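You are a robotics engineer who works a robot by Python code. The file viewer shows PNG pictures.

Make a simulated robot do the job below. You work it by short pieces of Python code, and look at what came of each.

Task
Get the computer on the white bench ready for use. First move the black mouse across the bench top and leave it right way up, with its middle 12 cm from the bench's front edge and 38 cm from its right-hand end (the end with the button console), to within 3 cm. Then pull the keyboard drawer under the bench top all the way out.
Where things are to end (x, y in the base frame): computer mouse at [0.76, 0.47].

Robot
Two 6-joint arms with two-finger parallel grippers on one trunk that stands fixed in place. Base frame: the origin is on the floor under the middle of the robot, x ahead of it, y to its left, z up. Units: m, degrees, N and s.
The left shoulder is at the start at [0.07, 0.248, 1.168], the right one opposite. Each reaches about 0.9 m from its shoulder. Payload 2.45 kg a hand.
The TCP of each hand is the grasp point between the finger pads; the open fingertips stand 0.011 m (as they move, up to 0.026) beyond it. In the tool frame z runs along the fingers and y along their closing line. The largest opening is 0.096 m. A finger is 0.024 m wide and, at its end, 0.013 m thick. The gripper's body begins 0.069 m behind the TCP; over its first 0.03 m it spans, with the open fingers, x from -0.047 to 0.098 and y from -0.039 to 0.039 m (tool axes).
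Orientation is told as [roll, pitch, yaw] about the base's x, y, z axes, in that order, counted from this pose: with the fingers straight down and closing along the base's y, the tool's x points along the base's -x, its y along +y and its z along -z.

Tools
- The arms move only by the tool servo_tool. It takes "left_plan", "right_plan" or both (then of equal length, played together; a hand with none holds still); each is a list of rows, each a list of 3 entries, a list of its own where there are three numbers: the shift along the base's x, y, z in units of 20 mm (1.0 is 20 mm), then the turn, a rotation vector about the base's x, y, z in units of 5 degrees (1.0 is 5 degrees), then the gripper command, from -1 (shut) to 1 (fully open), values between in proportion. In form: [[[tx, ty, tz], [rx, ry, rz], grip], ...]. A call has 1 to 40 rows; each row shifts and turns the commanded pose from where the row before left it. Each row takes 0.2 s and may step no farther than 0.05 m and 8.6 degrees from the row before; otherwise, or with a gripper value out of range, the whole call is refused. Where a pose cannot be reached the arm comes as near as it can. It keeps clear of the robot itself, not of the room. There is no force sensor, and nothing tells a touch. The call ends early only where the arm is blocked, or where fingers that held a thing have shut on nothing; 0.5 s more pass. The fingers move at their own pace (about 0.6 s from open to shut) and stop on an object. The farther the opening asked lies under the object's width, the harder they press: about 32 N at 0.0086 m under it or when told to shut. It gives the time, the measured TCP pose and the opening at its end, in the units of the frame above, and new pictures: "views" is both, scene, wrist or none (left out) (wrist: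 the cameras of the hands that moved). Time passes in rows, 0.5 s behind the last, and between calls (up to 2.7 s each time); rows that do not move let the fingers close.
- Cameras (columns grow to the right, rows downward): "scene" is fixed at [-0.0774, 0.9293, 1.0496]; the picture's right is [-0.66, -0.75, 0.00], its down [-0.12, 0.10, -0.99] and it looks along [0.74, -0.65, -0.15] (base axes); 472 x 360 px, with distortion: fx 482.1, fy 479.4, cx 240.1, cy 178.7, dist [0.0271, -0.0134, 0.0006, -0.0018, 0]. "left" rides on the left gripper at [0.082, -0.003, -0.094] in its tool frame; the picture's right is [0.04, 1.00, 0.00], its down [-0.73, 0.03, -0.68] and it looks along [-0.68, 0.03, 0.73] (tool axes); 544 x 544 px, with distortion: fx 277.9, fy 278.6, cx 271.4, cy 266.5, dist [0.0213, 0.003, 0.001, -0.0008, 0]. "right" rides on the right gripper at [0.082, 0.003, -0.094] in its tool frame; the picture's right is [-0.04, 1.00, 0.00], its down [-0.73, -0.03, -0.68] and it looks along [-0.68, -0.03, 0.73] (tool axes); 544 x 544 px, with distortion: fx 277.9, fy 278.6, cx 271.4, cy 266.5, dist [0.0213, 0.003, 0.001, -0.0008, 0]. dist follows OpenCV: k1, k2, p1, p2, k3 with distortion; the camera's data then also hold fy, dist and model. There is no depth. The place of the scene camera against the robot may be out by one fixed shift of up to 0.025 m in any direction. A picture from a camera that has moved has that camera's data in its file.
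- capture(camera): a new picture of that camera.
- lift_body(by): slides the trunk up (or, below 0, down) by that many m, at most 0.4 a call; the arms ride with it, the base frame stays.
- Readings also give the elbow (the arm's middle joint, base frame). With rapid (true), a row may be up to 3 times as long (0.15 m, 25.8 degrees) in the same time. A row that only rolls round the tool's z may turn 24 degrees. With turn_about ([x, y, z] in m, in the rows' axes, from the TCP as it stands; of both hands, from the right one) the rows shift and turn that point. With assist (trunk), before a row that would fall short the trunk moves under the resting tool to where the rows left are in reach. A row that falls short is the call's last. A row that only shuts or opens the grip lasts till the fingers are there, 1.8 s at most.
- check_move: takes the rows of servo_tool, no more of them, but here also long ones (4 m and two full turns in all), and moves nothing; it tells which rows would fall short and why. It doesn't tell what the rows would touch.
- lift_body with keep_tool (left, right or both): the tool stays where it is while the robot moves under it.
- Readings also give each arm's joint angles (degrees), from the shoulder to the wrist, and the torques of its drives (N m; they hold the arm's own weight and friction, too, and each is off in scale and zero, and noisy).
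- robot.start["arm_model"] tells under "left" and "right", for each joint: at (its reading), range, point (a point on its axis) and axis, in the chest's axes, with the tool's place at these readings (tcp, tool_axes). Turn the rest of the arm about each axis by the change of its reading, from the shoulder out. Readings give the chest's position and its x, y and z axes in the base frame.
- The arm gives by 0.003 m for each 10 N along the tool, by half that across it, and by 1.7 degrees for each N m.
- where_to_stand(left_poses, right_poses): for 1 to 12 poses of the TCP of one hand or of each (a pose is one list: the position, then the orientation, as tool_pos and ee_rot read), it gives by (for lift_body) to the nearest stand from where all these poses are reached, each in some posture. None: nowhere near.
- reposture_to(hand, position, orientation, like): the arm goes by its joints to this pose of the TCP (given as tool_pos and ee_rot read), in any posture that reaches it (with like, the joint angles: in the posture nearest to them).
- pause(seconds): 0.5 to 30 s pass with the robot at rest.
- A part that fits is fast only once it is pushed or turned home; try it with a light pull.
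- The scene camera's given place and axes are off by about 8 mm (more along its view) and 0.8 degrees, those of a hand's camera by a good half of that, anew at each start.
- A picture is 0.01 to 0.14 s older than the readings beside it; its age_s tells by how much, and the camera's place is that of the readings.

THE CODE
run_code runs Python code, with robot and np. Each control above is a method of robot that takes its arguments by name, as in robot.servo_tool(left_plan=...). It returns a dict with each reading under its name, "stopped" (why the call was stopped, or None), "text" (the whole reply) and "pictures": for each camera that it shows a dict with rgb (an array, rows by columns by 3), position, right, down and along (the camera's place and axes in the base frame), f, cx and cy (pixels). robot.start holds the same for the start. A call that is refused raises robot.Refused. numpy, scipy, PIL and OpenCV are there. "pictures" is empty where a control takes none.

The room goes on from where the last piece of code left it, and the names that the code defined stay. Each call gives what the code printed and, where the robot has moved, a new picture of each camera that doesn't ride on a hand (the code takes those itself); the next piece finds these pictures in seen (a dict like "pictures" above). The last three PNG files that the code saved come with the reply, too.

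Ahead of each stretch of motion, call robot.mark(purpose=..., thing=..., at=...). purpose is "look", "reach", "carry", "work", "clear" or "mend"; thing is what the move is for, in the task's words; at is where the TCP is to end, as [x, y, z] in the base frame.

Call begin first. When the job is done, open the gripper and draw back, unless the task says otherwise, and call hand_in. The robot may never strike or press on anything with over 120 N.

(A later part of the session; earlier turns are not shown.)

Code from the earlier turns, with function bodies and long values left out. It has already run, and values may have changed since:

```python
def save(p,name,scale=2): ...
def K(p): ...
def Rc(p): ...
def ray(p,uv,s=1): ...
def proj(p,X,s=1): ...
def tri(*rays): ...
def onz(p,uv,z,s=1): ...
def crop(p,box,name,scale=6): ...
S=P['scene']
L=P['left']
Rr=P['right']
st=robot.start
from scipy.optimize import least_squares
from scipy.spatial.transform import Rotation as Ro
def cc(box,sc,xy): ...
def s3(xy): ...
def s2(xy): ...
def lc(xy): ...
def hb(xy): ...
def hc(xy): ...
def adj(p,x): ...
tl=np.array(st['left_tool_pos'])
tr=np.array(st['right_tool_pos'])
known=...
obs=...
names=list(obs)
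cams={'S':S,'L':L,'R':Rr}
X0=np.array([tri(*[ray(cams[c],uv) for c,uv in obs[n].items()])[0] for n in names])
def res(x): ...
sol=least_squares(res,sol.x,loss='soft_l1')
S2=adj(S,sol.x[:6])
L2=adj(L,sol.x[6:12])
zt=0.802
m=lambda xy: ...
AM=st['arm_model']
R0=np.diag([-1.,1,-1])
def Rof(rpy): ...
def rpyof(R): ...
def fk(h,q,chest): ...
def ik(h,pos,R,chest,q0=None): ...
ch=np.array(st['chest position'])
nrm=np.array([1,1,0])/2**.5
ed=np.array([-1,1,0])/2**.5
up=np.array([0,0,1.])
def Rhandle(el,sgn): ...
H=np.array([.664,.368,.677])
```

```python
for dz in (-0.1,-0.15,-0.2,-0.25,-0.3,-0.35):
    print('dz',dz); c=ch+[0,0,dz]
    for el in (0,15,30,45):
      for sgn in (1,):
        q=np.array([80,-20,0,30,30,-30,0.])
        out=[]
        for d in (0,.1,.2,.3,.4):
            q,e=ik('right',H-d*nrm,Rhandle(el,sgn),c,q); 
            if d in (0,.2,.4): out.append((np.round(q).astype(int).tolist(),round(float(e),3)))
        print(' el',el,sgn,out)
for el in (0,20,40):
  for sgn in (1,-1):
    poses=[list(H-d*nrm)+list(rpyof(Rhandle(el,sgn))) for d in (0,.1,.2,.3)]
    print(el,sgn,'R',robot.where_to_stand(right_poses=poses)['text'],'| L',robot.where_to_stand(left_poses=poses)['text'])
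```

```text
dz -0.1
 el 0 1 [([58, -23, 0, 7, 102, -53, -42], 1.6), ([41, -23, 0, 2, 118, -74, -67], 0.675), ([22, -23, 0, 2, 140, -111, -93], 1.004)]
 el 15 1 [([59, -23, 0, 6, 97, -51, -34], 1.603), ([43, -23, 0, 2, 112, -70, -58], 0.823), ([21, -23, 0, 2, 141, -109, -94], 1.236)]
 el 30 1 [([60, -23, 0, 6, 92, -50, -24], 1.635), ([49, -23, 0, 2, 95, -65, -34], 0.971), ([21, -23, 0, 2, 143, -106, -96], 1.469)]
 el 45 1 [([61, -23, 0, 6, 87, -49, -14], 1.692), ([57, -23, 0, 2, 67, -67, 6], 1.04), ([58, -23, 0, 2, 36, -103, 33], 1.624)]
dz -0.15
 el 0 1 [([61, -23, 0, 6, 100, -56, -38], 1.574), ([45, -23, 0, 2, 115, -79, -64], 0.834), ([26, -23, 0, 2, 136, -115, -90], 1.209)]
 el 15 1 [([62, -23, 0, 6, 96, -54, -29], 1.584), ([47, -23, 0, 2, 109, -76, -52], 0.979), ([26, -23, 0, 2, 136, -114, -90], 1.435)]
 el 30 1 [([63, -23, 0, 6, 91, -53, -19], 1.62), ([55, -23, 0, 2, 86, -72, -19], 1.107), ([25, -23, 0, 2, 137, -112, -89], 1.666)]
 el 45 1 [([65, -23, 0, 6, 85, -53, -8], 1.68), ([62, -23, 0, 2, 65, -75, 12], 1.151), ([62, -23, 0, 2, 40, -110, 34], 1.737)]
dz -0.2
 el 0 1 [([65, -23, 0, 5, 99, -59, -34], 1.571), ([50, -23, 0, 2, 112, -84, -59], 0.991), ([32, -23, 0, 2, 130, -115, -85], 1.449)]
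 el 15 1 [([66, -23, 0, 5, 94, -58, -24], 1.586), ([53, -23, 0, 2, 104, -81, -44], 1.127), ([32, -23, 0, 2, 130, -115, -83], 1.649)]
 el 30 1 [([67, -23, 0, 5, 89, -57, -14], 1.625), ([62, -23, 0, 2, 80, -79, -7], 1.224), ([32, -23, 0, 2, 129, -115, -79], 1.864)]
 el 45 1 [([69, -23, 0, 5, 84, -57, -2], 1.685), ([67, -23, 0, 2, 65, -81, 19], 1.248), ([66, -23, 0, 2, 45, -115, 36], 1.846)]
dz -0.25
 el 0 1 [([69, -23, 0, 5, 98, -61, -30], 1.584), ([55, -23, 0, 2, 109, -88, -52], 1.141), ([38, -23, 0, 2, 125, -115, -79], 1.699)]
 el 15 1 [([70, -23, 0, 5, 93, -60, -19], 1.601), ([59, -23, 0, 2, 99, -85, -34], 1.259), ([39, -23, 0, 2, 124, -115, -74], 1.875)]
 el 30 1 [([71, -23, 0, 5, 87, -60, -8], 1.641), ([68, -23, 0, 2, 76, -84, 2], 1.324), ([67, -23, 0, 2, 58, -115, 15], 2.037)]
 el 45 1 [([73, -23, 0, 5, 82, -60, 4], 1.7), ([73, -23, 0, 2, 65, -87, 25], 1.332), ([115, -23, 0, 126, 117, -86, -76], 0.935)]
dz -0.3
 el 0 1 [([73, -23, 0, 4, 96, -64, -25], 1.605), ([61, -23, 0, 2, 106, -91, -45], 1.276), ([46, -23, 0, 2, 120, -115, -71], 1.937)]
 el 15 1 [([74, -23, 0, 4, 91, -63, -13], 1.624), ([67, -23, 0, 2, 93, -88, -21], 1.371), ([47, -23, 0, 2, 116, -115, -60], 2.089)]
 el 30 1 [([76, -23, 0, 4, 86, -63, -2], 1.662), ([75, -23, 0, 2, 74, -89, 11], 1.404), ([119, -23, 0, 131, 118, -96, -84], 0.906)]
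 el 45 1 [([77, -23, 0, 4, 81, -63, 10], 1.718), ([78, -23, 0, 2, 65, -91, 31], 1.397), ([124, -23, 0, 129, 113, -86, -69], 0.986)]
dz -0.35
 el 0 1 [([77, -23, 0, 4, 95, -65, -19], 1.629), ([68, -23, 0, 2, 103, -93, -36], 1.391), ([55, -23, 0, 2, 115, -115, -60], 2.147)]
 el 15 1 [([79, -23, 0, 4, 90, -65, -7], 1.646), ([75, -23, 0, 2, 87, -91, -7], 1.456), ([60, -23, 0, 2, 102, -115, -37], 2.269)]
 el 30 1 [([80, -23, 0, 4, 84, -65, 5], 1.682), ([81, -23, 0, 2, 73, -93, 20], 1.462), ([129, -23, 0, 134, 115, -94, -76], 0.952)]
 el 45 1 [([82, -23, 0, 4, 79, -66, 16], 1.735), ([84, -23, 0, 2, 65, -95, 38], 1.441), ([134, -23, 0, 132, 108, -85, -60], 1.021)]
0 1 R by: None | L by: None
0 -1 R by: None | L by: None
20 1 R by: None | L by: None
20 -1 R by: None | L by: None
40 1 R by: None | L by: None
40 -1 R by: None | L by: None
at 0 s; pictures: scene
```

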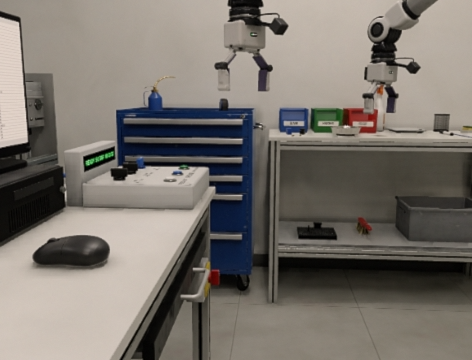

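```python
def Rh(el,psi,sgn):
    z0=nrm*np.cos(np.radians(el))-up*np.sin(np.radians(el)); c,s=np.cos(np.radians(psi)),np.sin(np.radians(psi))
    z=c*z0-s*ed; x=sgn*(c*ed+s*z0); return np.c_[x,np.cross(z,x),z]
from scipy.spatial.transform import Slerp
for dz in (0,-0.05):
  c=ch+[0,0,dz]
  q0,_=ik('left',np.array([.763,.468,.86]),Rof([0,-20,45]),c)
  for el,psi in ((20,30),(30,20),(30,30),(40,15),(40,25),(50,15),(50,25)):
    for sgn in (1,-1):
        q=q0.copy();R=Rh(el,psi,sgn); sl=Slerp([0,1],Ro.from_matrix([Rof([0,-20,45]),R]))
        G=H+0.015*ed; pre=G-0.08*R[:,2]; m6=99
        for t in np.linspace(0,1,12):
            q,e=ik('left',(1-t)*np.array([.70,.40,.88])+t*pre,sl(t).as_matrix(),c,q); m6=min(m6,abs(q[5]))
        qs=[]
        for d in np.arange(0,.46,.025):
            q,e=ik('left',G-d*nrm,R,c,q)
            if e>0.005: break
            qs.append(np.round(q).astype(int).tolist()); m6=min(m6,abs(q[5]))
        print(dz,el,psi,sgn,'max',round(d-.025,3),'min|q6|',round(m6),qs[:1],qs[-1:])
```

```text
0 20 30 1 max -0.025 min|q6| 23 [] []
0 20 30 -1 max 0.3 min|q6| 1 [[76, 10, 0, 74, 3, 70, 103]] [[70, -22, 0, 102, 36, 102, 112]]
0 30 20 1 max -0.025 min|q6| 23 [] []
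0 30 20 -1 max 0.25 min|q6| 3 [[81, 8, 0, 78, 15, 58, 101]] [[79, -20, 0, 104, 39, 83, 115]]
0 30 30 1 max -0.025 min|q6| 21 [] []
0 30 30 -1 max 0.3 min|q6| 2 [[80, 12, 0, 78, -1, 62, 108]] [[74, -22, 0, 107, 32, 94, 118]]
0 40 15 1 max 0.25 min|q6| 22 [[86, 8, 0, 79, -160, -45, 100]] [[84, -22, 0, 107, -140, -69, 118]]
0 40 15 -1 max 0.25 min|q6| 0 [[86, 7, 0, 79, 20, 45, 100]] [[84, -22, 0, 107, 40, 69, 118]]
0 40 25 1 max -0.025 min|q6| 20 [] []
0 40 25 -1 max 0.275 min|q6| 1 [[85, 11, 0, 80, 2, 49, 111]] [[81, -20, 0, 110, 29, 80, 123]]
0 50 15 1 max 0.25 min|q6| 19 [[89, 10, 0, 78, -164, -32, 103]] [[89, -19, 0, 110, -148, -59, 123]]
0 50 15 -1 max 0.25 min|q6| 2 [[89, 10, 0, 79, 16, 32, 103]] [[89, -19, 0, 110, 32, 59, 123]]
0 50 25 1 max -0.025 min|q6| 17 [] []
0 50 25 -1 max 0.3 min|q6| 0 [[88, 13, 0, 80, -6, 38, 119]] [[85, -22, 0, 115, 25, 73, 131]]
-0.05 20 30 1 max -0.025 min|q6| 24 [] []
-0.05 20 30 -1 max 0.275 min|q6| 3 [[84, 11, 0, 84, 2, 73, 102]] [[78, -22, 0, 111, 35, 102, 115]]
-0.05 30 20 1 max -0.025 min|q6| 24 [] []
-0.05 30 20 -1 max 0.225 min|q6| 2 [[89, 8, 0, 87, 14, 60, 101]] [[87, -20, 0, 112, 37, 82, 117]]
-0.05 30 30 1 max -0.025 min|q6| 23 [] []
-0.05 30 30 -1 max 0.275 min|q6| 1 [[88, 13, 0, 87, -2, 63, 107]] [[83, -22, 0, 116, 31, 93, 121]]
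-0.05 40 15 1 max 0.225 min|q6| 23 [[93, 8, 0, 87, -160, -46, 99]] [[93, -21, 0, 114, -143, -67, 119]]
-0.05 40 15 -1 max -0.025 min|q6| 3 [] []
-0.05 40 25 1 max -0.025 min|q6| 21 [] []
-0.05 40 25 -1 max 0.25 min|q6| 1 [[93, 13, 0, 89, 1, 50, 109]] [[90, -19, 0, 118, 27, 79, 124]]
-0.05 50 15 1 max 0.25 min|q6| 20 [[96, 11, 0, 87, -163, -33, 101]] [[97, -22, 0, 118, -149, -57, 127]]
-0.05 50 15 -1 max 0.25 min|q6| 2 [[96, 11, 0, 87, 17, 33, 101]] [[97, -22, 0, 118, 31, 57, 127]]
-0.05 50 25 1 max -0.025 min|q6| 18 [] []
-0.05 50 25 -1 max 0.275 min|q6| 2 [[96, 15, 0, 88, -5, 38, 116]] [[93, -21, 0, 122, 21, 71, 132]]
at 0 s; pictures: none, as the robot has not moved
```

```python
cur={'p':np.array(st['left_tool_pos']),'R':Rof(st['left_ee_rot']),'g':1.0}
def rows_from(poses,start=None):
    s=start or cur; p,R=s['p'],s['R']; rows=[]
    for (p2,R2,g) in poses:
        rows.append([list(map(float,(p2-p)/0.02)),list(map(float,np.degrees(Ro.from_matrix(R2@R.T).as_rotvec())/5)),float(g)]); p,R=p2,R2
    return rows
def ease(n,a=2):
    w=np.array([min(1,(i+1)/(a+1),(n-i)/(a+1)) for i in range(n)]); return np.cumsum(w)/w.sum()
def line(p0,R0_,p1,R1,g,n,a=2):
    sl=Slerp([0,1],Ro.from_matrix([R0_,R1])); return [(p0+(p1-p0)*t,sl(min(t,1)).as_matrix(),g) for t in ease(n,a)]
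def go(poses,views='both',**k):
    r=robot.servo_tool(left_plan=rows_from(poses),views=views,**k)
    cur['p'],cur['R'],cur['g']=poses[-1]
    print('stopped',r['stopped'],'cmd',cur['p'],rpyof(cur['R']))
    print({k:r[k] for k in r if k.startswith('left_') or k in('time','chest position')})
    return r
Rm=Rof([0,-20,45]); pre=np.array([0.581,0.633,0.915])
ps=line(cur['p'],cur['R'],pre,Rm,1,13)
print(robot.check_move(left_plan=rows_from(ps))['text'])
robot.mark(purpose='reach',thing='black mouse',at=[0.60,0.652,0.828])
r=go(ps); A=r['pictures']['left']; SA=r['pictures']['scene']; save(A,'a.png'); save(SA,'b.png',3)
```

```text
every row is in reach
stopped None cmd [0.581 0.633 0.915] [ -0. -20.  45.]
{'time': 3.8, 'left_tool_pos': [0.5781, 0.6319, 0.9158], 'left_ee_rot': [-0.3, -19.9, 45.1], 'left_opening': 0.0959, 'left_joint angles': [130.1, 46.9, 0.0, 80.6, -61.9, -32.0, 52.9], 'left_joint torques': [12.03, -10.67, 0.48, -4.39, -0.09, 0.02, 0.0], 'left_elbow': [0.2871, 0.5211, 1.3115], 'chest position': [0.0048, 0.002, 1.1674]}
at 4 s; pictures: scene, a.png, b.png
```

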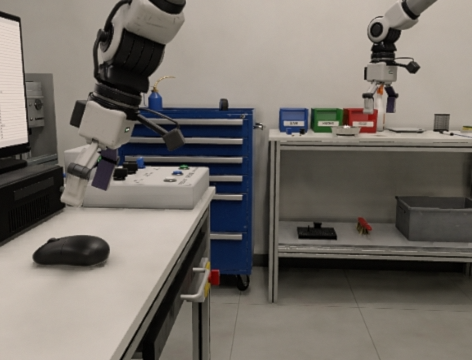

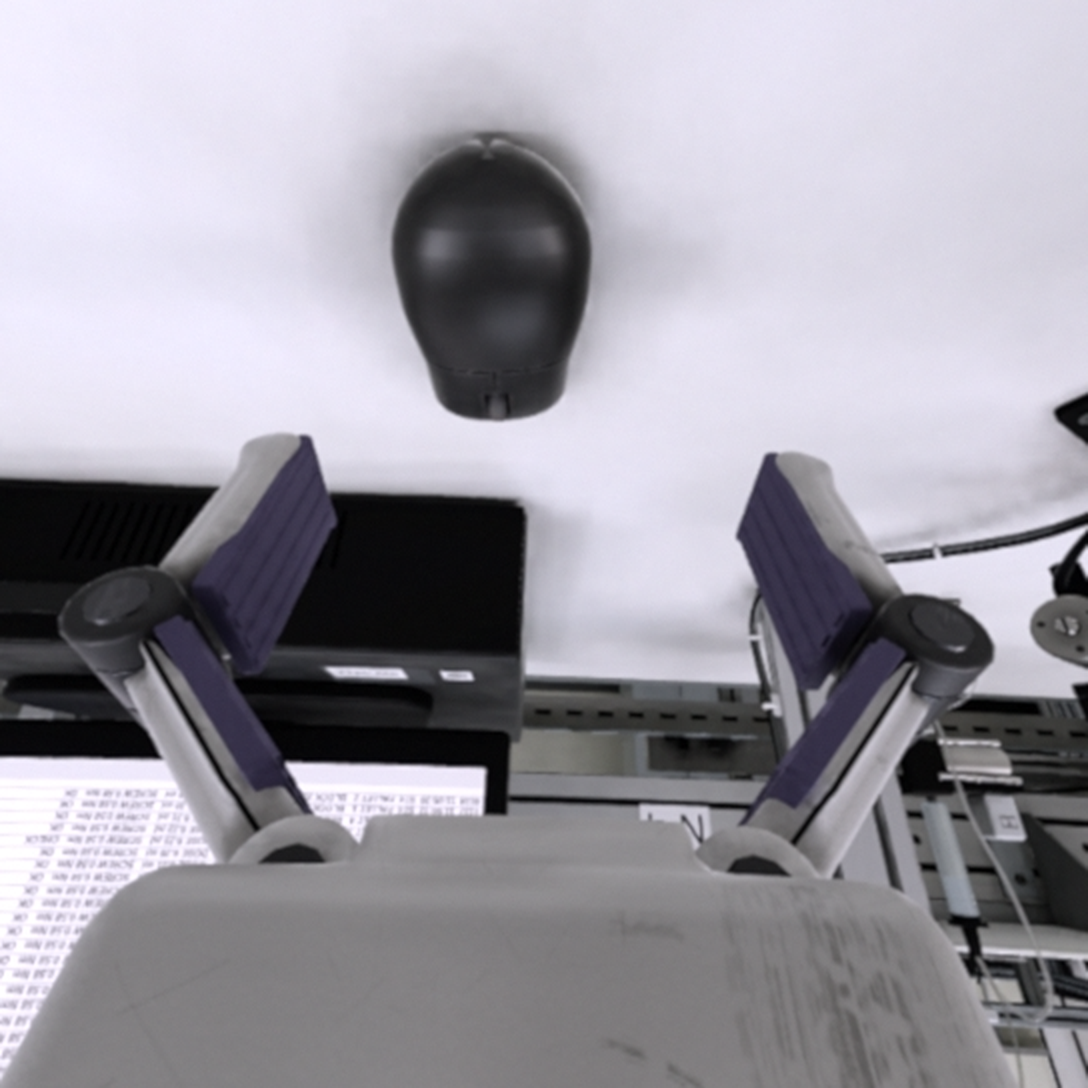

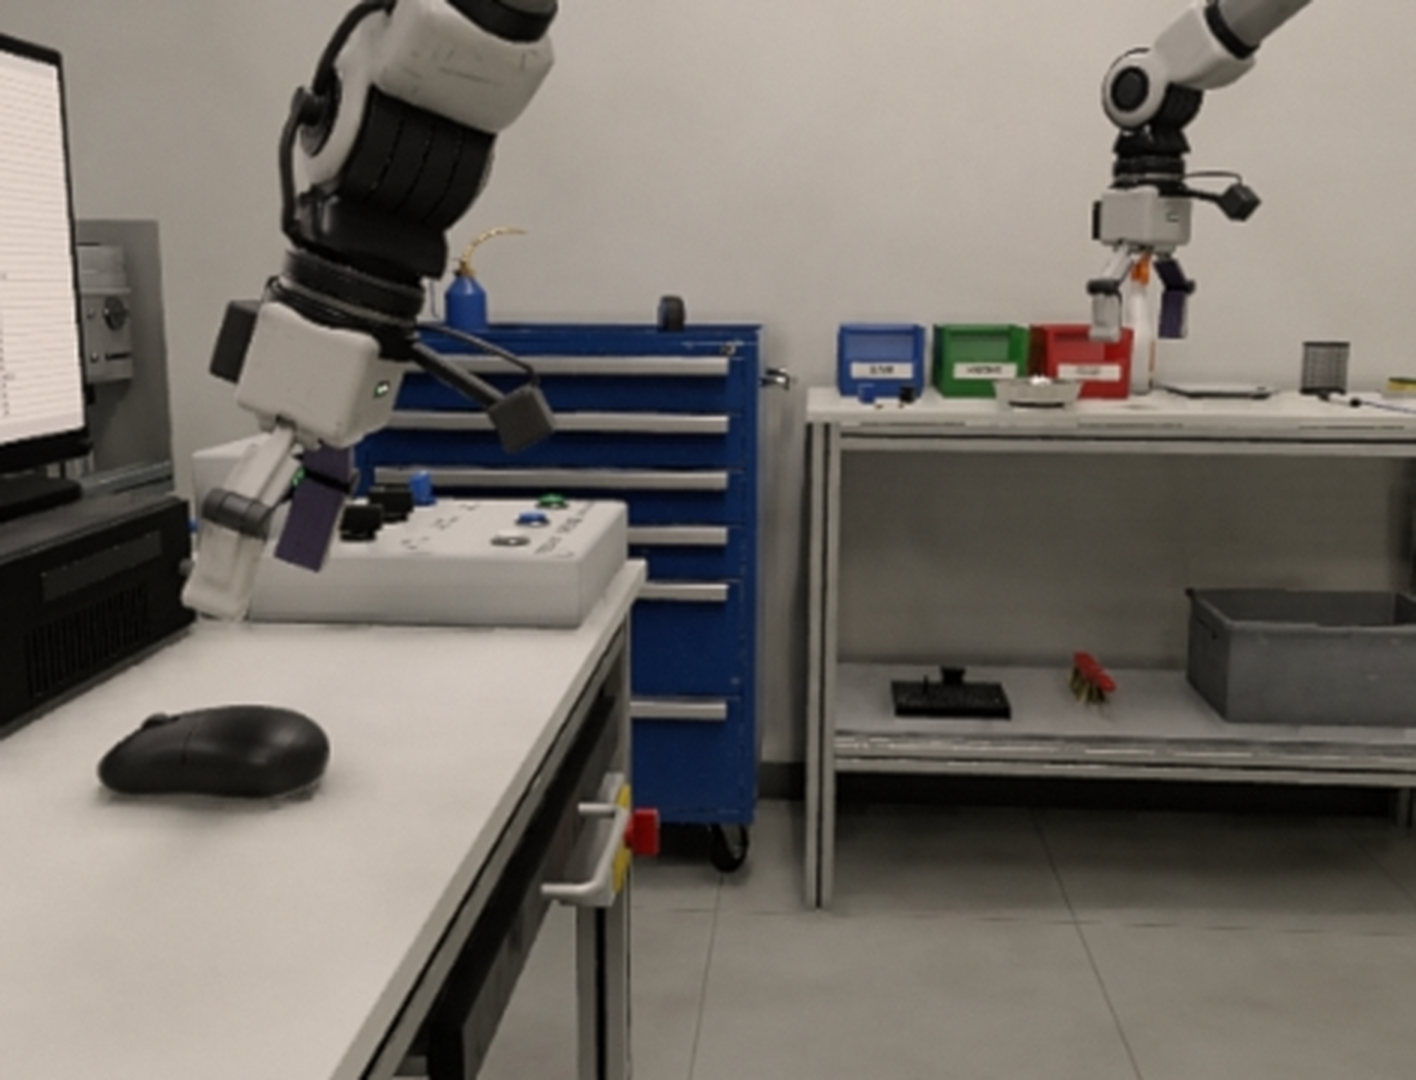

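```python
r2=robot.capture(camera='left'); print(r2['text'])
A=r2['pictures']['left']
Rt0=Rof(st['left_ee_rot'])
def adjL(p,x):
    M=Rc(p).T@Rc(L)
    return adj(p,np.r_[M@x[:3],M@x[3:]])
tA=np.array(r['left_tool_pos']);RA=Rof(r['left_ee_rot'])
for s in (1,-1): print(proj(S2,tA+RA@[0,s*.0545,.011],3), proj(S2,[tA+RA@[x,s*.048,.011] for x in (.012,-.012)],3))
for xx in (np.zeros(6),sol.x[6:12]):
    A2=adjL(A,xx)
    print('tips in hand cam',proj(A2,[tA+RA@[x,s*.048,.011] for s in (1,-1) for x in (.012,-.012)],2))
    print('wheel',tri(ray(S2,m((285,212))),ray(A2,(497,412),2)))
    for n,uv,z in [('rear',(488,138),.808),('l',(392,245),.815),('r',(591,255),.815),('lw',(428,368),.815),('rw',(569,368),.815),('front',(498,420),.812),('pc1',(0,479),.8),('pc2',(520,499),.8)]:
        X=onz(A2,uv,z,2); print(n,X,'n,e',round(X@nrm,4),round(X@ed,4))
for uv in [(195,628),(0,738)]: print(onz(S2,uv,.8,3)@nrm)
for uv in [(880,545),(1087,447)]: print(onz(L2,uv,.8,2)@nrm)
```

```text
taken
[[217.4482 607.842 ]] [[249.3011 613.9354]
 [197.6286 595.2207]]
[[304.6196 560.6703]] [[322.5831 571.2482]
 [277.6868 554.9346]]
tips in hand cam [[752.9957 451.5099]
 [724.8712 529.796 ]
 [324.0775 436.4463]
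 [345.8229 518.2674]]
wheel (array([0.6373, 0.6682, 0.8331]), [np.float64(0.0015110921853689586), np.float64(0.0015110921853689978)])
rear [0.5757 0.6054 0.808 ] n,e 0.8352 0.021
l [0.6182 0.6036 0.815 ] n,e 0.8639 -0.0103
r [0.5734 0.6482 0.815 ] n,e 0.8638 0.0529
lw [0.6534 0.6439 0.815 ] n,e 0.9173 -0.0068
rw [0.6109 0.6815 0.815 ] n,e 0.9139 0.0499
front [0.659  0.6874 0.812 ] n,e 0.952 0.0201
pc1 [0.9307 0.5422 0.8   ] n,e 1.0415 -0.2747
pc2 [0.716  0.7586 0.8   ] n,e 1.0427 0.0302
tips in hand cam [[752.3026 453.6803]
 [724.5524 531.8502]
 [323.5893 438.3453]
 [345.7166 519.6466]]
wheel (array([0.6378, 0.6679, 0.8327]), [np.float64(0.0017169575853448486), np.float64(0.0017169575853447508)])
rear [0.5755 0.605  0.808 ] n,e 0.8347 0.0208
l [0.618 0.603 0.815] n,e 0.8633 -0.0106
r [0.5734 0.6477 0.815 ] n,e 0.8634 0.0525
lw [0.6535 0.643  0.815 ] n,e 0.9168 -0.0074
rw [0.611  0.6807 0.815 ] n,e 0.9133 0.0493
front [0.6592 0.6864 0.812 ] n,e 0.9515 0.0193
pc1 [0.9338 0.5395 0.8   ] n,e 1.0418 -0.2788
pc2 [0.7166 0.7572 0.8   ] n,e 1.0422 0.0287
1.045872600164244
1.0415201573070634
1.0502735642755667
1.0491706659774869
at 4 s; pictures: none, as the robot has not moved
```

```python
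padL={(1,1):(768,455),(-1,1):(738,535),(1,-1):(312,436),(-1,-1):(336,521)}
padR={(1,1):(760,438),(-1,1):(738,519),(1,-1):(331,451),(-1,-1):(358,526)}
known2=known+[(tA+RA@[0,.0545,.011],s3((215,611))),(tA+RA@[.012,-.048,.011],s3((319,571))),(tA+RA@[-.012,-.048,.011],s3((274,554)))]
obs['wheel']={'S':m((285,214)),'A':s2((497,410))}
names=list(obs)
def camsof(x):
    return {'S':adj(S,x[:6]),'L':adj(L,x[6:12]),'R':adj(Rr,x[12:18]),'A':adjL(A,x[6:12])}
def res(x):
    C=camsof(x)
    r=list(x[:3]/0.014)+list(x[3:6]/0.01)+list(Rc(L)@x[6:9]/[.003,.003,.006])+list(x[9:12]/0.006)+list(Rc(Rr)@x[12:15]/[.003,.003,.006])+list(x[15:18]/0.006)
    w,zt_=x[18:20]; r+=[(w-.0115)/.001,(zt_-.011)/.001]
    for X,uv in known2: r+=list((proj(C['S'],X)[0]-uv)/0.8)
    for c,pd,t,R in (('L',padL,tl,Rof(st['left_ee_rot'])),('R',padR,tr,Rof(st['right_ee_rot']))):
        for (a,b),uv in pd.items(): r+=list((proj(C[c],t+R@[a*w,b*.048,zt_])[0]-s2(uv))/1.0)
    for n,X in zip(names,x[20:].reshape(-1,3)):
        for c,uv in obs[n].items(): r+=list((proj(C[c],X)[0]-uv)/(0.8 if n!='wheel' else 1.5))
        if n=='shelfleg': r.append(X[2]/0.005)
    return np.array(r)
sol2=least_squares(res,np.r_[sol.x[:18],.012,.011,sol.x[18:],[.637,.668,.833]],loss='soft_l1')
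print(sol2.x[:18].reshape(3,6),sol2.x[18:20]); print(np.round(res(sol2.x),1))
for n,X in zip(names,sol2.x[20:].reshape(-1,3)): print(n,X)
C=camsof(sol2.x);S2=C['S'];L2=C['L'];A2=C['A'];xL=sol2.x[6:12]
for n,uv,z in [('rear',(488,138),.808),('l',(392,245),.815),('r',(591,255),.815),('lw',(428,368),.815),('rw',(569,368),.815),('front',(498,420),.812),('pc1',(0,479),.8),('pc2',(520,499),.8)]:
    X=onz(A2,uv,z,2); print(n,X,'n,e',round(X@nrm,4),round(X@ed,4))
for uv in [(195,628),(0,738)]: print(onz(S2,uv,.8,3)@nrm)
for uv in [(880,545),(1087,447)]: print(onz(L2,uv,.8,2)@nrm)
def one(p,uv,e,s=1):
    o,d=ray(p,uv,s); X=o+d*(e-o@ed)/(d@ed); return np.array([X@nrm,X@ed,X[2]])
for xy,e in [((115,380),.025),((808,310),.017),((570,180),.018),((600,462),.048),((220,450),.045)]: print(xy,one(S2,m(xy),e))
```

```text
[[ 0.0137 -0.0147 -0.0079  0.0082  0.0107 -0.0006]
 [ 0.0042  0.0037 -0.006  -0.0139  0.0002 -0.0044]
 [ 0.0006 -0.0015  0.0017 -0.0014 -0.0005  0.0077]] [0.0117 0.011 ]
[ 1.  -1.1 -0.6  0.8  1.1 -0.1  1.2 -0.3  1.2 -2.3  0.  -0.7 -0.5  0.5
 -0.1 -0.2 -0.1  1.3  0.2 -0.  -0.1 -0.2 -0.2  0.1  0.1  0.1  0.3  0.2
 -0.4 -1.1  0.4  0.3  0.4  0.5  0.1 -0.2 -0.1  0.2  0.1  0.2  0.2 -0.3
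  0.   0.5  0.  -0.5 -0.1 -0.3 -0.1  0.5  0.5  0.3  0.2  0.3  0.3  0.2
  0.1  0.2  0.1  0.   0.   0.  -0.5 -0.2 -0.2 -0.3 -0.5 -0.2 -0.2 -0.2
 -0.1 -0.1 -0.1 -0.1 -0.2 -0.1 -0.1 -0.1 -0.4 -0.5 -0.  -0.  -0.1 -0.3
  0.3  0.1  0.1  0.2 -0.3 -0.1 -0.1 -0.1  0.1  0.2 -0.4  0.   0.5  0.3
 -0.1  0.5  0.6  0.   0.4]
green [0.961  0.2052 0.8632]
blue [0.9005 0.2664 0.8619]
white [0.8405 0.3281 0.8604]
cbot [0.7693 0.3186 0.8024]
ctop [0.7687 0.3179 0.8511]
cfar [0.9513 0.1341 0.8548]
btop [0.9476 0.115  0.8007]
bbot [0.9491 0.1145 0.7827]
hnear [0.6422 0.439  0.6762]
hfar [0.7416 0.3402 0.6768]
shelfleg [ 1.5703 -0.7511 -0.0006]
wheel [0.6349 0.6674 0.8333]
rear [0.5773 0.609  0.808 ] n,e 0.8389 0.0224
l [0.6188 0.607  0.815 ] n,e 0.8668 -0.0084
r [0.5752 0.6506 0.815 ] n,e 0.8667 0.0533
lw [0.6536 0.646  0.815 ] n,e 0.9189 -0.0053
rw [0.6119 0.6826 0.815 ] n,e 0.9154 0.05
front [0.6592 0.6883 0.812 ] n,e 0.9528 0.0206
pc1 [0.9319 0.5439 0.8   ] n,e 1.0436 -0.2744
pc2 [0.7157 0.7573 0.8   ] n,e 1.0416 0.0295
1.0449367078227643
1.0404080372716276
1.0432180361539118
1.041465433699844
(115, 380) [0.9511 0.025  0.8065]
(808, 310) [0.8381 0.017  0.8179]
(570, 180) [0.8763 0.018  0.8398]
(600, 462) [0.8617 0.048  0.8024]
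(220, 450) [0.9243 0.045  0.8021]
at 4 s; pictures: none, as the robot has not moved
```

```python
def NE(n,e,z): return n*nrm+e*ed+z*up
cur['p']=np.array(r['left_tool_pos'])
G=NE(.881,.022,.831)
mid=NE(.868,.023,.872)
def bez(P_,t):
    P_=[np.array(p,float) for p in P_]
    while len(P_)>1: P_=[a*(1-t)+b*t for a,b in zip(P_,P_[1:])]
    return P_[0]
ps=[(bez([cur['p'],NE(.866,.020,.875),G],t),Rm,1) for t in ease(6)]
gm=0.050/0.048-1
ps+=[(G,Rm,1),(G,Rm,gm)]
robot.mark(purpose='reach',thing='black mouse',at=list(map(float,G)))
r=go(ps); B=r['pictures']['left']; save(B,'a.png'); crop(r['pictures']['scene'],(0,150,220,310),'b.png',5)
```

```text
stopped None cmd [0.6074 0.6385 0.831 ] [ -0. -20.  45.]
{'time': 6.1, 'left_tool_pos': [0.6084, 0.6399, 0.8321], 'left_ee_rot': [-0.2, -20.1, 45.1], 'left_opening': 0.0628, 'left_joint angles': [111.6, 40.5, 0.0, 67.5, -40.5, -23.5, 39.6], 'left_joint torques': [13.3, -6.21, 0.51, -4.4, -0.04, 0.16, 0.03], 'left_elbow': [0.3466, 0.4921, 1.2418], 'chest position': [0.0049, 0.0017, 1.1674]}
at 6 s; pictures: scene, a.png, b.png
```

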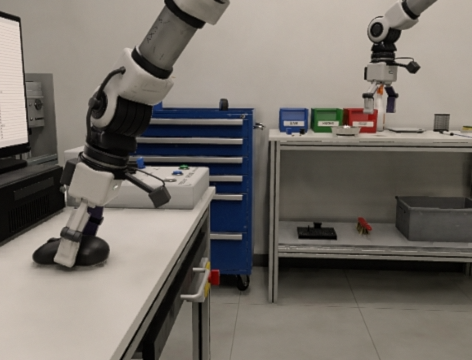

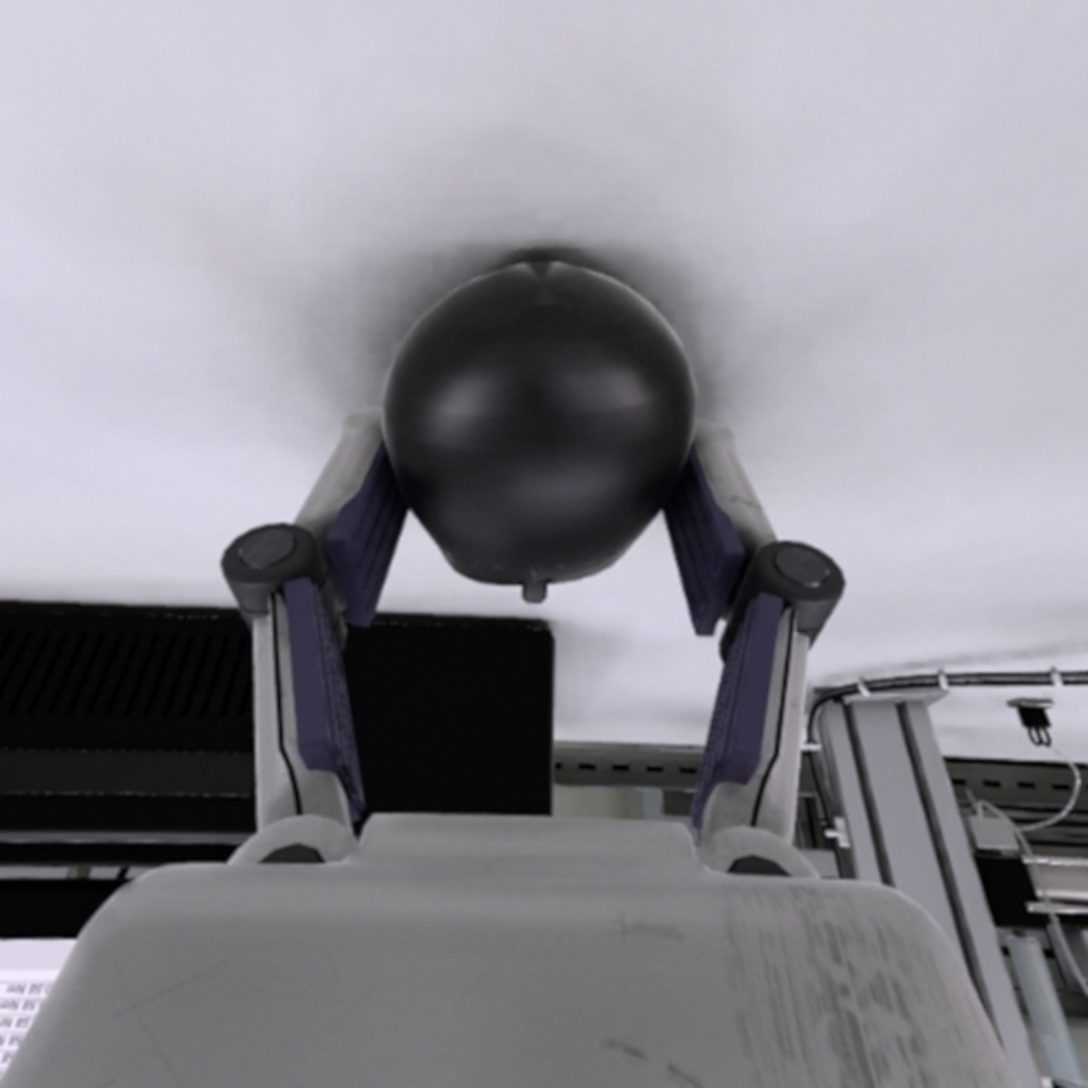

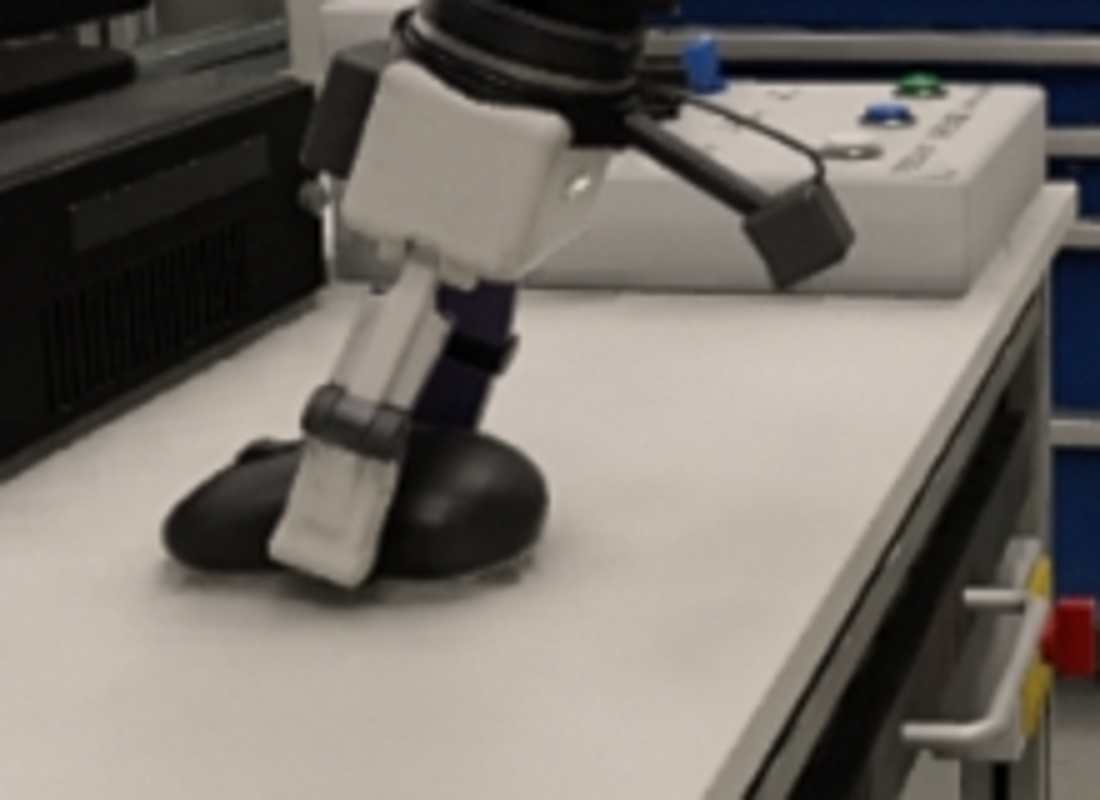

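```python
def arc(ctrl,n,a=2):
    ts=np.linspace(0,1,400); pts=np.array([bez(ctrl,t) for t in ts]); s=np.r_[0,np.cumsum(np.linalg.norm(np.diff(pts,axis=0),axis=1))]; s/=s[-1]
    return [bez(ctrl,np.interp(u,s,ts)) for u in ease(n,a)]
D=G+NE(-.024,-.229,-0.0005)
ps=[(p,Rm,gm) for p in arc([G,G+up*.06,D+up*.06,D],14,4)]
print(robot.check_move(left_plan=rows_from(ps))['text'])
robot.mark(purpose='carry',thing='black mouse',at=list(map(float,D)))
r=go(ps); B2=r['pictures']['left']; SB2=r['pictures']['scene']; save(B2,'a.png'); crop(SB2,(20,120,240,310),'b.png',5)
```

```text
every row is in reach
stopped None cmd [0.7524 0.4596 0.8305] [ -0. -20.  45.]
{'time': 9.8, 'left_tool_pos': [0.7533, 0.4607, 0.8319], 'left_ee_rot': [-0.3, -20.1, 45.1], 'left_opening': 0.0628, 'left_joint angles': [97.5, 14.9, 0.0, 42.6, -18.8, -38.4, 43.2], 'left_joint torques': [17.97, 0.31, 0.49, -5.49, -0.15, 0.23, 0.0], 'left_elbow': [0.4337, 0.3444, 1.1838], 'chest position': [0.0057, 0.0014, 1.1675]}
at 10 s; pictures: scene, a.png, b.png
```

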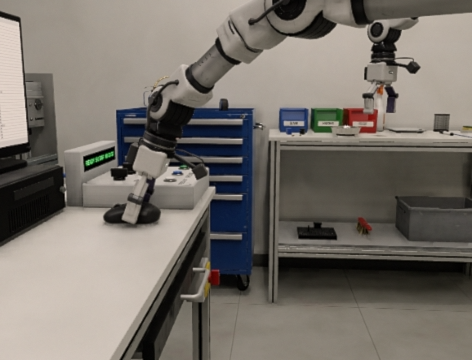

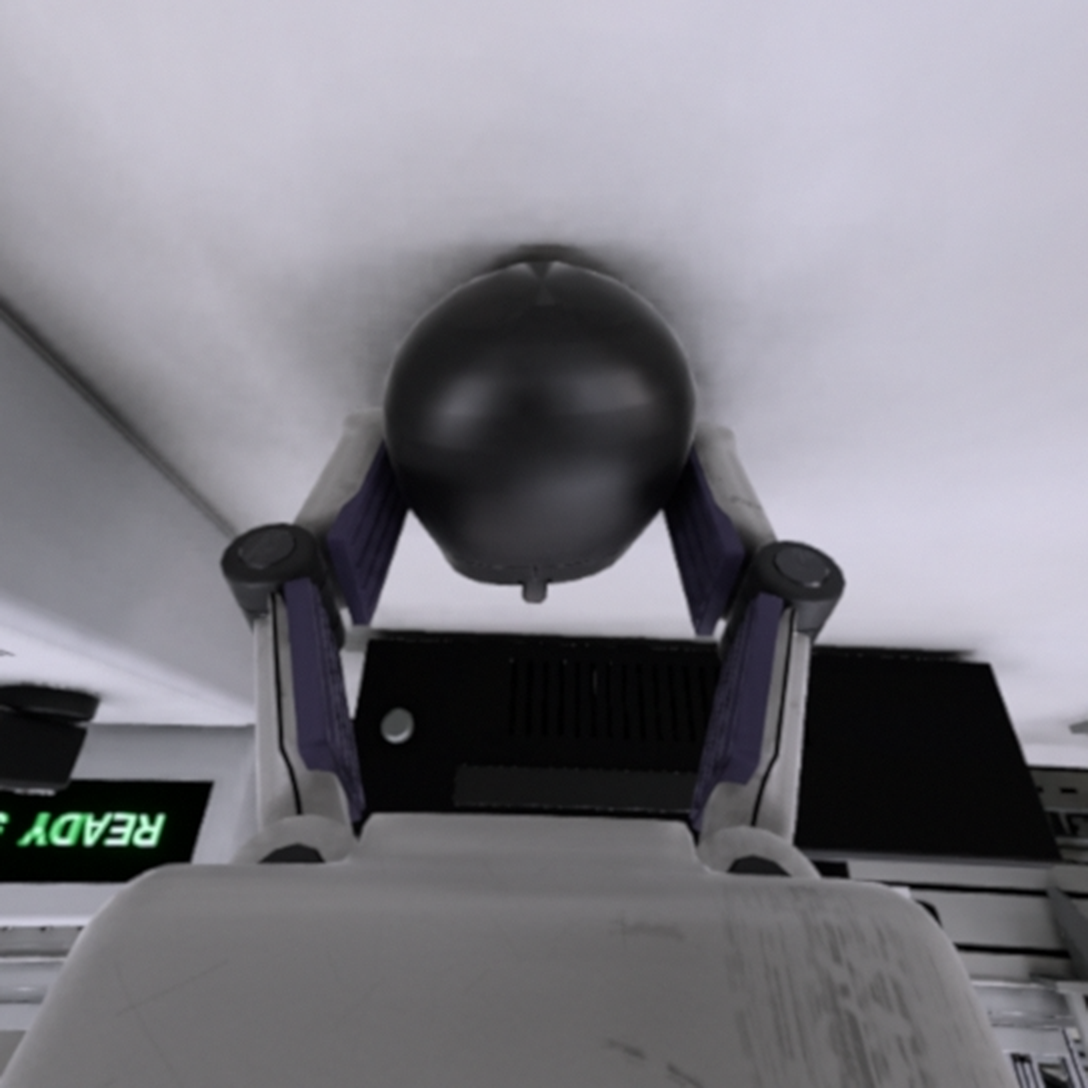

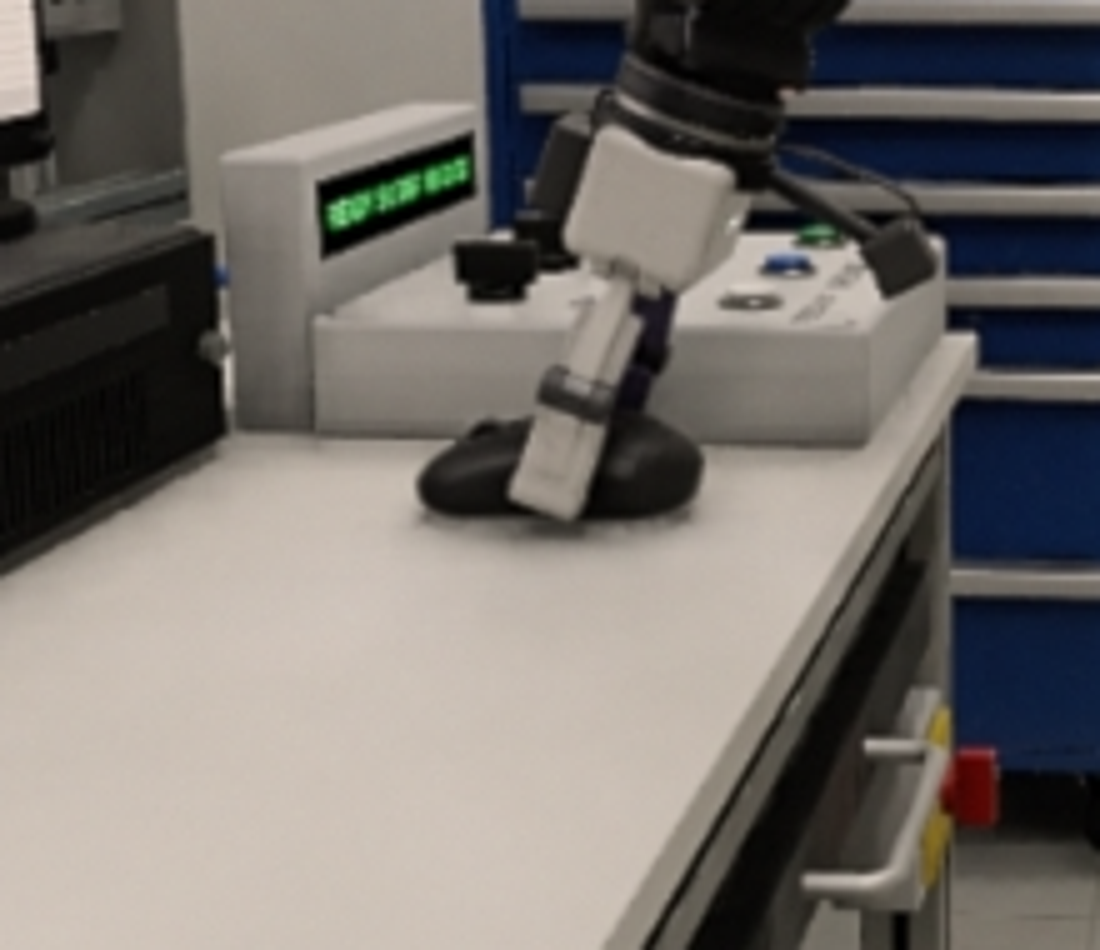

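```python
def ne(X): return np.round([X@nrm,X@ed,X[2]],4)
for xy in [(760,195),(500,445),(260,680),(893,295),(285,840),(490,435),(510,457),(1000,170),(400,705)]: print(xy,ne(onz(L2,hc(xy),.6765)))
for xy in [(330,885),(405,700),(215,885),(302,697)]: print('S',xy,ne(onz(S2,hb(xy),.6765)))
ch=np.array(r['chest position']); qn=np.array(r['left_joint angles']); Rch=np.array(r['chest axes']).T
p_,R_,_=fk('left',qn,np.zeros(3)); print(Rch@p_+ch,rpyof(Rch@R_),r['left_tool_pos'],r['left_ee_rot'])
def FK(q):
    p_,R_,pts=fk('left',q,np.zeros(3)); return Rch@p_+ch,Rch@R_,[Rch@x+ch for x in pts]
def IK(p,R,q0): return ik('left',Rch.T@(p-ch),Rch.T@R,np.zeros(3),q0)
Hb=NE(.731,-.195,.6765)
for el,psi in ((25,30),(30,25),(30,30),(35,30),(30,35)):
    R=Rh(el,psi,-1); Gh=Hb-0.010*R[:,2]; q=np.array([80,12,0,78,-1,62,108.])
    for d in np.arange(0,.46,.01):
        q2,e=IK(Gh-d*nrm,R,q)
        if e>.003: break
        q=q2
    print(el,psi,round(d-.01,2),np.round(q),[robot.where_to_stand(left_poses=[list(Gh-dd*nrm)+list(rpyof(R)) for dd in (0,.15,dm)])['text'] for dm in (.25,.3,.35,.4)])
```

```text
(760, 195) [ 0.7329 -0.1556  0.6765]
(500, 445) [ 0.7335 -0.2102  0.6765]
(260, 680) [ 0.7349 -0.2694  0.6765]
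(893, 295) [ 0.7642 -0.1438  0.6765]
(285, 840) [ 0.7653 -0.2838  0.6765]
(490, 435) [ 0.7307 -0.2108  0.6765]
(510, 457) [ 0.7366 -0.2097  0.6765]
(1000, 170) [ 0.76   -0.1223  0.6765]
(400, 705) [ 0.7596 -0.2499  0.6765]
S (330, 885) [ 0.7347 -0.1452  0.6765]
S (405, 700) [ 0.7329 -0.2837  0.6765]
S (215, 885) [ 0.765  -0.1434  0.6765]
S (302, 697) [ 0.7646 -0.2843  0.6765]
[0.749  0.4598 0.8353] [ -0.3447 -20.05    45.2045] [0.7533, 0.4607, 0.8319] [-0.3, -20.1, 45.1]
25 30 0.29 [ 73. -22.   0. 106.  34.  99. 116.] ['by: -0.1', 'by: 0.0', 'by: None', 'by: None']
30 25 0.27 [ 77. -22.   0. 107.  36.  89. 118.] ['by: 0.0', 'by: 0.1', 'by: None', 'by: None']
30 30 0.29 [ 75. -22.   0. 109.  32.  95. 119.] ['by: -0.1', 'by: 0.0', 'by: None', 'by: None']
35 30 0.29 [ 78. -22.   0. 111.  29.  91. 122.] ['by: 0.0', 'by: 0.0', 'by: None', 'by: None']
30 35 0.32 [ 72. -23.   0. 110.  29. 101. 120.] ['by: -0.1', 'by: 0.0', 'by: 0.1', 'by: None']
at 10 s; pictures: scene
```

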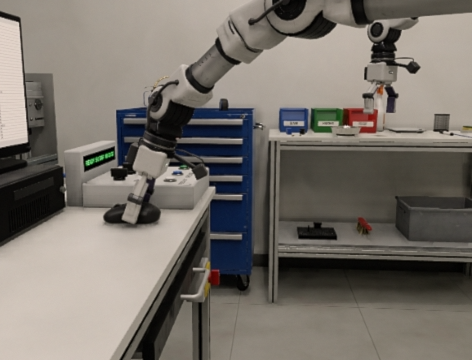

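```python
U=NE(.775,-.207,.895)
ps=[(D,Rm,0.9)]+[(p,Rm,0.9) for p in arc([D,D+NE(-.02,0,.05),U],5,2)]
print(robot.check_move(left_plan=rows_from(ps))['text'])
robot.mark(purpose='clear',thing='black mouse',at=list(map(float,U)))
r=go(ps); E=r['pictures']['left']; SE=r['pictures']['scene']; save(E,'a.png'); crop(SE,(20,120,240,310),'b.png',5)
```

```text
every row is in reach
stopped None cmd [0.6944 0.4016 0.895 ] [ -0. -20.  45.]
{'time': 11.9, 'left_tool_pos': [0.6945, 0.4027, 0.8953], 'left_ee_rot': [-0.4, -20.1, 45.1], 'left_opening': 0.0907, 'left_joint angles': [117.0, 12.5, 0.0, 75.4, -36.1, -28.2, 63.3], 'left_joint torques': [17.29, -2.29, 0.44, -4.91, -0.14, 0.0, 0.04], 'left_elbow': [0.4111, 0.3314, 1.3095], 'chest position': [0.0055, 0.0013, 1.1675]}
at 12 s; pictures: scene, a.png, b.png
```

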